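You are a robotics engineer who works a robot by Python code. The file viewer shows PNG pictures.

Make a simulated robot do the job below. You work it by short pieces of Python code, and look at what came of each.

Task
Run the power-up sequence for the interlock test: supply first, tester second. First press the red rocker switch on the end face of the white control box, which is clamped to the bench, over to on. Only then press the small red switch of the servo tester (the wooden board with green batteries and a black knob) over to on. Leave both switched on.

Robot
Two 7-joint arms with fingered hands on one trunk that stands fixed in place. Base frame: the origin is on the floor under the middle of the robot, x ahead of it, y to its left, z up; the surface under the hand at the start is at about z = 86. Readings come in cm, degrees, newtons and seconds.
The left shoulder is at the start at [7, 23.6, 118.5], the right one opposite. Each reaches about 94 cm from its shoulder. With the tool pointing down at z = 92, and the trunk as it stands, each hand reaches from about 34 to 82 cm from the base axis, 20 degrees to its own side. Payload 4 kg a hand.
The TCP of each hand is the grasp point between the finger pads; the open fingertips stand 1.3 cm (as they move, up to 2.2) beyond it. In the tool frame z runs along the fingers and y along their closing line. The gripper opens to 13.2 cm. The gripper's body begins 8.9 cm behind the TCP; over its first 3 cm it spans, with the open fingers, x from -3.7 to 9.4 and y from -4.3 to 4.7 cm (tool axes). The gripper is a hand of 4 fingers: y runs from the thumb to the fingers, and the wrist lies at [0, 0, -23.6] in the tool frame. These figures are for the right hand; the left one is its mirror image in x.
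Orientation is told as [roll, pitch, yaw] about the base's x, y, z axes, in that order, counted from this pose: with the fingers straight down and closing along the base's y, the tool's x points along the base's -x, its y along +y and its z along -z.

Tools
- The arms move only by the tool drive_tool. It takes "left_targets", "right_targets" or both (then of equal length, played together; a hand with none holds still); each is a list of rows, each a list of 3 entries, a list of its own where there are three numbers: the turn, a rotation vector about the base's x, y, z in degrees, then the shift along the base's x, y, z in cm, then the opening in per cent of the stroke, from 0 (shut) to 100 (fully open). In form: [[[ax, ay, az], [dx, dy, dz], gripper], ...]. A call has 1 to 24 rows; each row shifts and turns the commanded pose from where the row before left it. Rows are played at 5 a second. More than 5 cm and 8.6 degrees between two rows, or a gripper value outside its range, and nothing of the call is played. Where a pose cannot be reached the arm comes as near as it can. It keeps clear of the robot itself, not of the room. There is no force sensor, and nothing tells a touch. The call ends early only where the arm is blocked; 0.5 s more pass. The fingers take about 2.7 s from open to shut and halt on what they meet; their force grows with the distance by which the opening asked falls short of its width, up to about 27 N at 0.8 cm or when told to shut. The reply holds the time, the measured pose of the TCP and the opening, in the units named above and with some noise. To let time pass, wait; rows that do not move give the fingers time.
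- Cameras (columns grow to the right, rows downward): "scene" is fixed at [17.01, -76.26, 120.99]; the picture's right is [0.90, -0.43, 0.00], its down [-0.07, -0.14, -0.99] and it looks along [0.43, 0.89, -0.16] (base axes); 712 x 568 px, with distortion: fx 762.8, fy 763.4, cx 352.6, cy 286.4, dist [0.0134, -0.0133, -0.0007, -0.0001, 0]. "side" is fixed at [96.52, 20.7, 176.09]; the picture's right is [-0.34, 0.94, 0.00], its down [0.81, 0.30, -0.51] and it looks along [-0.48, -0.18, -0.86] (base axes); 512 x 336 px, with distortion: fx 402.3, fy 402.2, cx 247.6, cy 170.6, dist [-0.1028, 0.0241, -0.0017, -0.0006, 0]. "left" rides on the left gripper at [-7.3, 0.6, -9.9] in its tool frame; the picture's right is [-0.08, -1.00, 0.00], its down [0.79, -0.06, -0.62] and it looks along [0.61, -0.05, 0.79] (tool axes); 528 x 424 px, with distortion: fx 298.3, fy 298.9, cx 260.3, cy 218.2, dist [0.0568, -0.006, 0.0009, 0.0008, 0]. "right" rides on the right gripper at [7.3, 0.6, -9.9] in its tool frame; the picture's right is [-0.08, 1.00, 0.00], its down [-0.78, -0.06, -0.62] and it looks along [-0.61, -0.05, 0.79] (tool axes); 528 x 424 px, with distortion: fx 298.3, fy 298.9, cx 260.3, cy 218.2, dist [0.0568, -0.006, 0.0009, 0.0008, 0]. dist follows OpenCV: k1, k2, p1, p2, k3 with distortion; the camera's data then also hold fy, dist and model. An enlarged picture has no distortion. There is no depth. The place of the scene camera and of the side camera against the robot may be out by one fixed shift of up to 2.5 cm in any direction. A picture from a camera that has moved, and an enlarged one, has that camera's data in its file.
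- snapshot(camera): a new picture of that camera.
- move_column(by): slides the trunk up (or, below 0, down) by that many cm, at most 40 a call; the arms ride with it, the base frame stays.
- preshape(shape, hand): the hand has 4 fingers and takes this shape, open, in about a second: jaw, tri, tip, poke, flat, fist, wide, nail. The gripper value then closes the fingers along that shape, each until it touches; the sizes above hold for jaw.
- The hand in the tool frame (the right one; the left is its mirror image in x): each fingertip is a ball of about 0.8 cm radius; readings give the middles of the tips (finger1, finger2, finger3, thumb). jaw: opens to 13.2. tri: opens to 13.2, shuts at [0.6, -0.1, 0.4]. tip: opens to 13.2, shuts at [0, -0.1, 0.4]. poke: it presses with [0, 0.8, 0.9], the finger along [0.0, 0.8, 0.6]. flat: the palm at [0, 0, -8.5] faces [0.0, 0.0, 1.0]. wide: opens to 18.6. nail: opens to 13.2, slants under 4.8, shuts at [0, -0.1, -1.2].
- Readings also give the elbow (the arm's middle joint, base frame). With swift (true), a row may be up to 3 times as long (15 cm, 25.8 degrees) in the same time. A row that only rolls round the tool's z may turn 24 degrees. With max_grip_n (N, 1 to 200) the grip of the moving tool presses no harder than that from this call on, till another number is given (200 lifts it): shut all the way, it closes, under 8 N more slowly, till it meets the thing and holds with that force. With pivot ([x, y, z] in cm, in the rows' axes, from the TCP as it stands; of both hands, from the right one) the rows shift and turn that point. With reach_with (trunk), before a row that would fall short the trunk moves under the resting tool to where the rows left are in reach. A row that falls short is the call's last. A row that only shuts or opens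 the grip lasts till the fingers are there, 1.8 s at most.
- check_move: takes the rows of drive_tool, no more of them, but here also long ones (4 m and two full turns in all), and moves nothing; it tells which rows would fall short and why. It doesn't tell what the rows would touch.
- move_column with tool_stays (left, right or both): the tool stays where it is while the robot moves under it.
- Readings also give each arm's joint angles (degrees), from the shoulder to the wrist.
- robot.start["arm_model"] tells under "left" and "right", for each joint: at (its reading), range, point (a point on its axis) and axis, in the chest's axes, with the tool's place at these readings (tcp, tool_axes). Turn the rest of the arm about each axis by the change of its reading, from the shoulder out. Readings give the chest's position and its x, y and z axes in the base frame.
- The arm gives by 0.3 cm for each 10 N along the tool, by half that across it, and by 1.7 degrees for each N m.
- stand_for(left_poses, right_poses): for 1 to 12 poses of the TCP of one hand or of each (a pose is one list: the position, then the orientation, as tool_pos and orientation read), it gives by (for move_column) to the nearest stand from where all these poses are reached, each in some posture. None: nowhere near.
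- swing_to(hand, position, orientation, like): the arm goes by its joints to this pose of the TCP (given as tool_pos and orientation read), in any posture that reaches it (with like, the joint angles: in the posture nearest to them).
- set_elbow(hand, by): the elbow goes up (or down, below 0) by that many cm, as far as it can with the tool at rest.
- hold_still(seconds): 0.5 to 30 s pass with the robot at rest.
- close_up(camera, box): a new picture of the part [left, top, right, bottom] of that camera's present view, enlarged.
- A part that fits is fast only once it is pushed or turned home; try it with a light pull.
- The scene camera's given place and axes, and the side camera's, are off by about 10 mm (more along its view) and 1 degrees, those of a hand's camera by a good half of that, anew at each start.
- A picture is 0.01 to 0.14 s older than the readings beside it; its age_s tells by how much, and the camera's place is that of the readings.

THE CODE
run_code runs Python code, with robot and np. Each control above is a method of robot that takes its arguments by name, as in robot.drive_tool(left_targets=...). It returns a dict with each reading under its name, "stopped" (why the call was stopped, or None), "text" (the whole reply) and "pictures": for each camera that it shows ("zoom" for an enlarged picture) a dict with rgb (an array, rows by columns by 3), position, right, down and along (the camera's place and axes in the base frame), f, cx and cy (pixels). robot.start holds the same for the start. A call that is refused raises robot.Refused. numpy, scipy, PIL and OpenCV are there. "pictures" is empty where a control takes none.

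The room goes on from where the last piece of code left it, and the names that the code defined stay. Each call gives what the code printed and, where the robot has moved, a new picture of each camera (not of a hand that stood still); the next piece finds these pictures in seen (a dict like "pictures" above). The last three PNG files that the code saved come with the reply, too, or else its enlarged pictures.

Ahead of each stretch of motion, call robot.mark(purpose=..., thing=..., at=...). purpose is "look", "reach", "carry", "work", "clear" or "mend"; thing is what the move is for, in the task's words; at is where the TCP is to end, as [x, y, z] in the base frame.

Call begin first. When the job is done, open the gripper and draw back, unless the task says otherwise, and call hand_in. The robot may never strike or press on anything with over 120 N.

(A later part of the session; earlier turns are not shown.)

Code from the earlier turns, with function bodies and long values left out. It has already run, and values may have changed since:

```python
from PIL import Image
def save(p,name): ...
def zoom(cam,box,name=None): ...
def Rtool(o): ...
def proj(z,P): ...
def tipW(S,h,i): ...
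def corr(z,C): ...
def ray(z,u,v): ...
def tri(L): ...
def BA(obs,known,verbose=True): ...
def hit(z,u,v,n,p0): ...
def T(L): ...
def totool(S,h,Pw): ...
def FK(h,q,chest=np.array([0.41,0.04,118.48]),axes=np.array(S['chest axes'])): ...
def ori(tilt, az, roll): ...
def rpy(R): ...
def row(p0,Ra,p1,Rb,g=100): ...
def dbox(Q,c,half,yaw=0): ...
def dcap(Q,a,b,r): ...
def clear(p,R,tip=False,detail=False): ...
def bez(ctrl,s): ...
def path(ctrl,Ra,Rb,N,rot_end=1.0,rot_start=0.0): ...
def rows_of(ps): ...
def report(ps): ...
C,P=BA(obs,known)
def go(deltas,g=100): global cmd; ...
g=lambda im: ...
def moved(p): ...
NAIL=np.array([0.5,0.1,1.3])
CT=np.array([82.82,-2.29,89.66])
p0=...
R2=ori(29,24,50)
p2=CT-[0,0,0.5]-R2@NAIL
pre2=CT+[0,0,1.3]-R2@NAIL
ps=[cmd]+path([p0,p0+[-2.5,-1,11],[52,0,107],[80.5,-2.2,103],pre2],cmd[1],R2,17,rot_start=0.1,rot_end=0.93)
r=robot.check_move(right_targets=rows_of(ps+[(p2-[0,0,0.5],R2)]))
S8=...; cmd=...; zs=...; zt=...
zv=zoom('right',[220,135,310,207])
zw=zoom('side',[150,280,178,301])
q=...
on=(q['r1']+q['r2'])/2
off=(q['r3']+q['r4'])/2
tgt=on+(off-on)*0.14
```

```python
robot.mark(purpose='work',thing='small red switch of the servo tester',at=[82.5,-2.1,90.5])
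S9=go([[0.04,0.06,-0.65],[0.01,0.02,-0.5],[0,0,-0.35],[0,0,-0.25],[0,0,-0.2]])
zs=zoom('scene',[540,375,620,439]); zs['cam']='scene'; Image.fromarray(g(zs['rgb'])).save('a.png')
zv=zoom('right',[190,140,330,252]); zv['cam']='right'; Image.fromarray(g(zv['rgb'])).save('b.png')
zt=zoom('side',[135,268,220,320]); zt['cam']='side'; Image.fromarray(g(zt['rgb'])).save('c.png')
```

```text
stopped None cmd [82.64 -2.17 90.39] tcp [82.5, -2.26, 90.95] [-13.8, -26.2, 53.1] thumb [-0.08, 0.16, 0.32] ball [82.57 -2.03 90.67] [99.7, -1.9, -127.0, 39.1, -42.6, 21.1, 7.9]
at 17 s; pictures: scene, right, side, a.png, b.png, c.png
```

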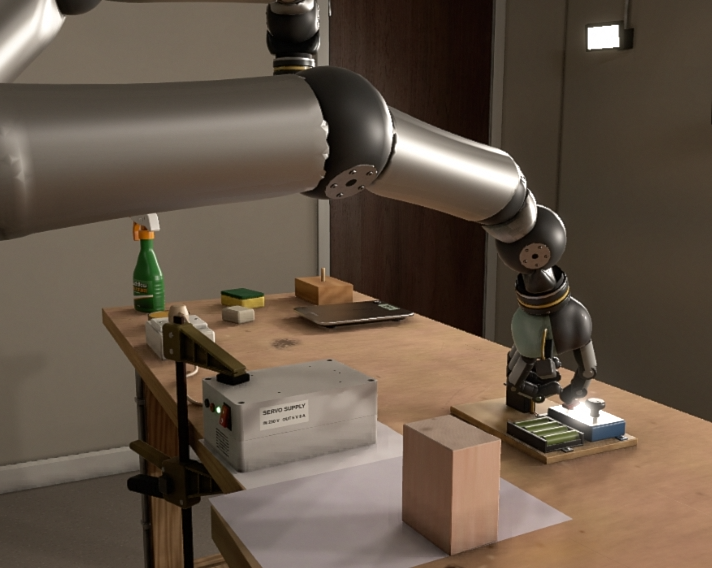

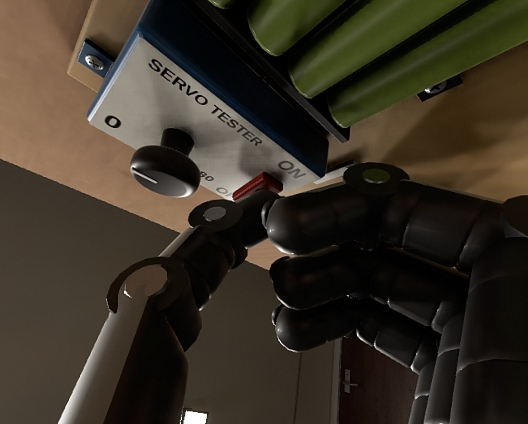

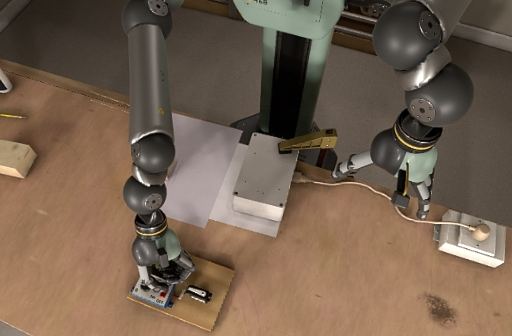

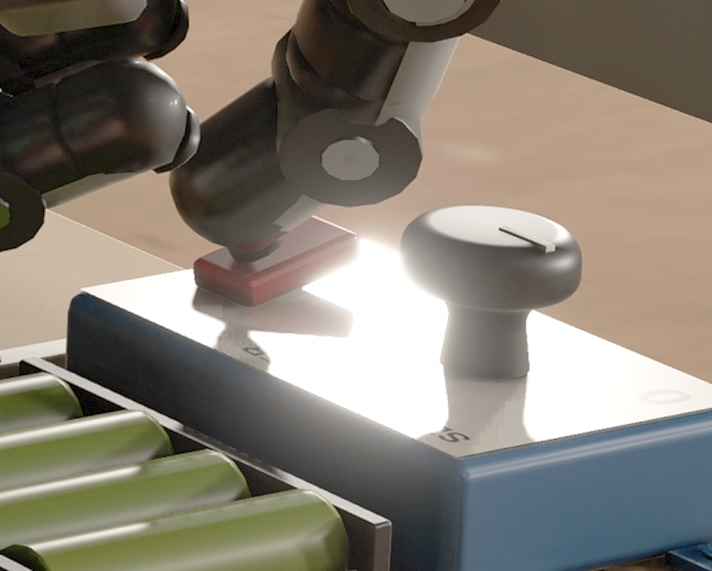

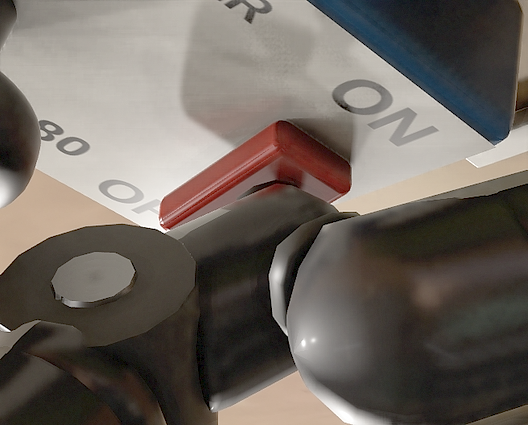

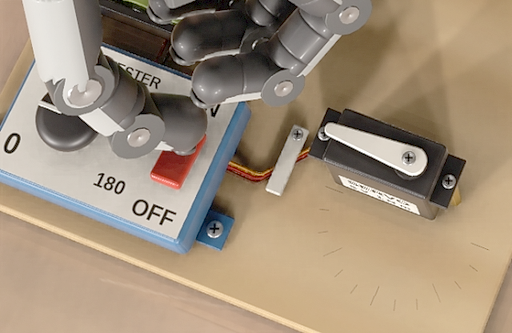

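```python
pe=np.array([71,-8,107.]); Re=ori(15,24,35)
ps=path([cmd[0],cmd[0]+[0,0,8],[78,-4,104],pe],cmd[1],Re,8,rot_start=0.25)
print(report(ps))
r=robot.check_move(right_targets=rows_of(ps)); print(r['text'].split('\n')[0])
if 'every row' in r['text']:
    robot.mark(purpose='clear',thing='small red switch of the servo tester',at=pe.tolist())
    r=robot.drive_tool(right_targets=rows_of(ps)); print(r['stopped'],r['right_tool_pos'])
    r=robot.preshape(shape='jaw',hand='right'); print(r['right_tool_pos'],r['right_width'])
    za_=zoom('scene',[545,385,615,435]); Image.fromarray(g(za_['rgb'])).save('a.png')
    zoom('scene',[190,380,250,445],'b.png'); zoom('side',[120,235,240,335],'c.png')
```

```text
('step 3.8 rot 4.6', [-0.3, 1.23, 3.85, 6.71, 9.88, 13.07, 15.54, 16.34, 16.01])
every row is in reach
None [70.53, -7.97, 107.03]
[70.53, -7.96, 107.0] 12.98
at 20 s; pictures: scene, right, side, a.png, b.png, c.png
```

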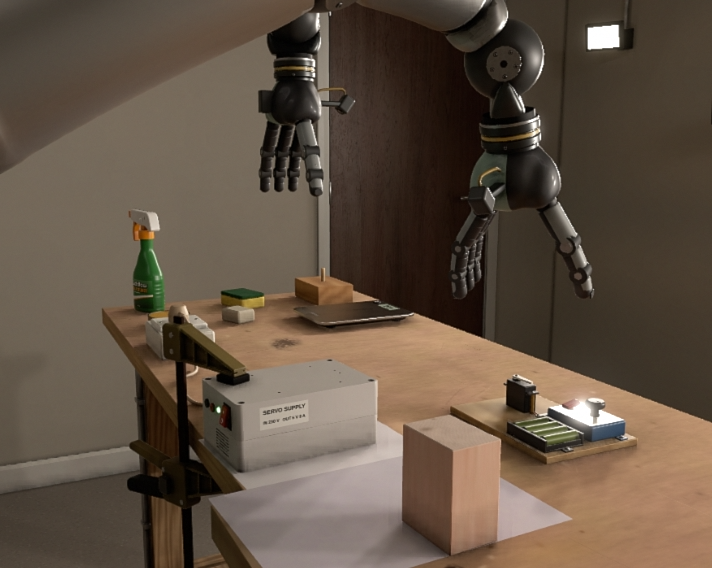

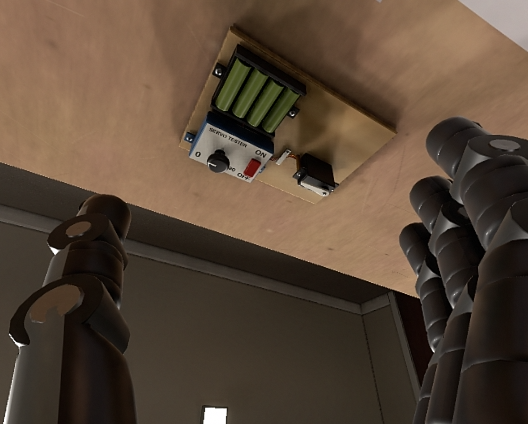

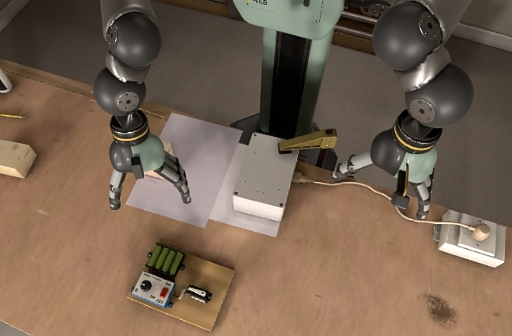

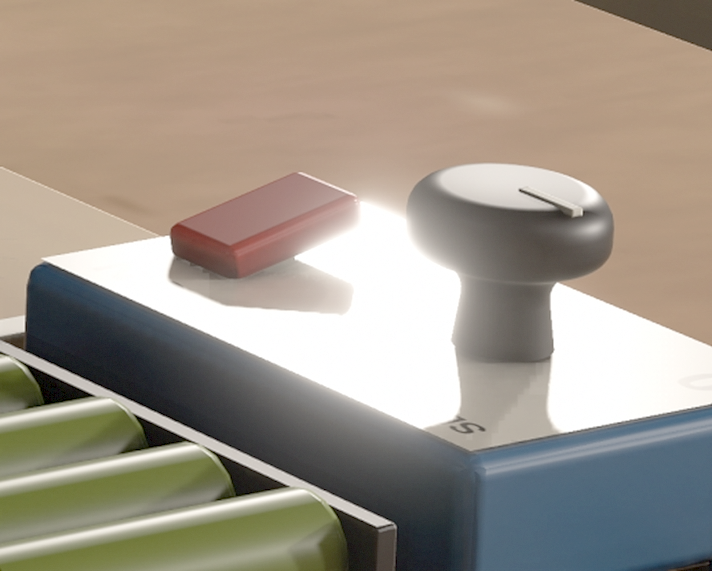

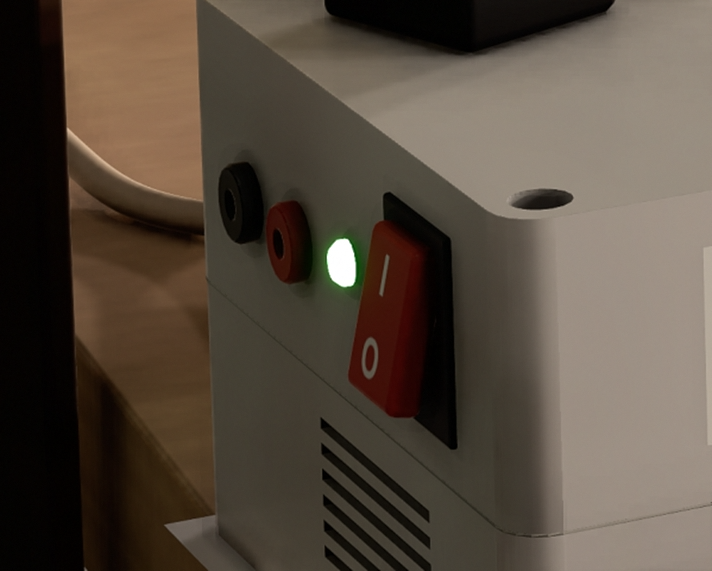

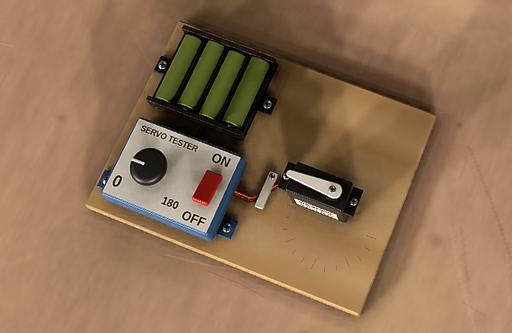

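Request:
hand_in()

```text
Handed in.
```

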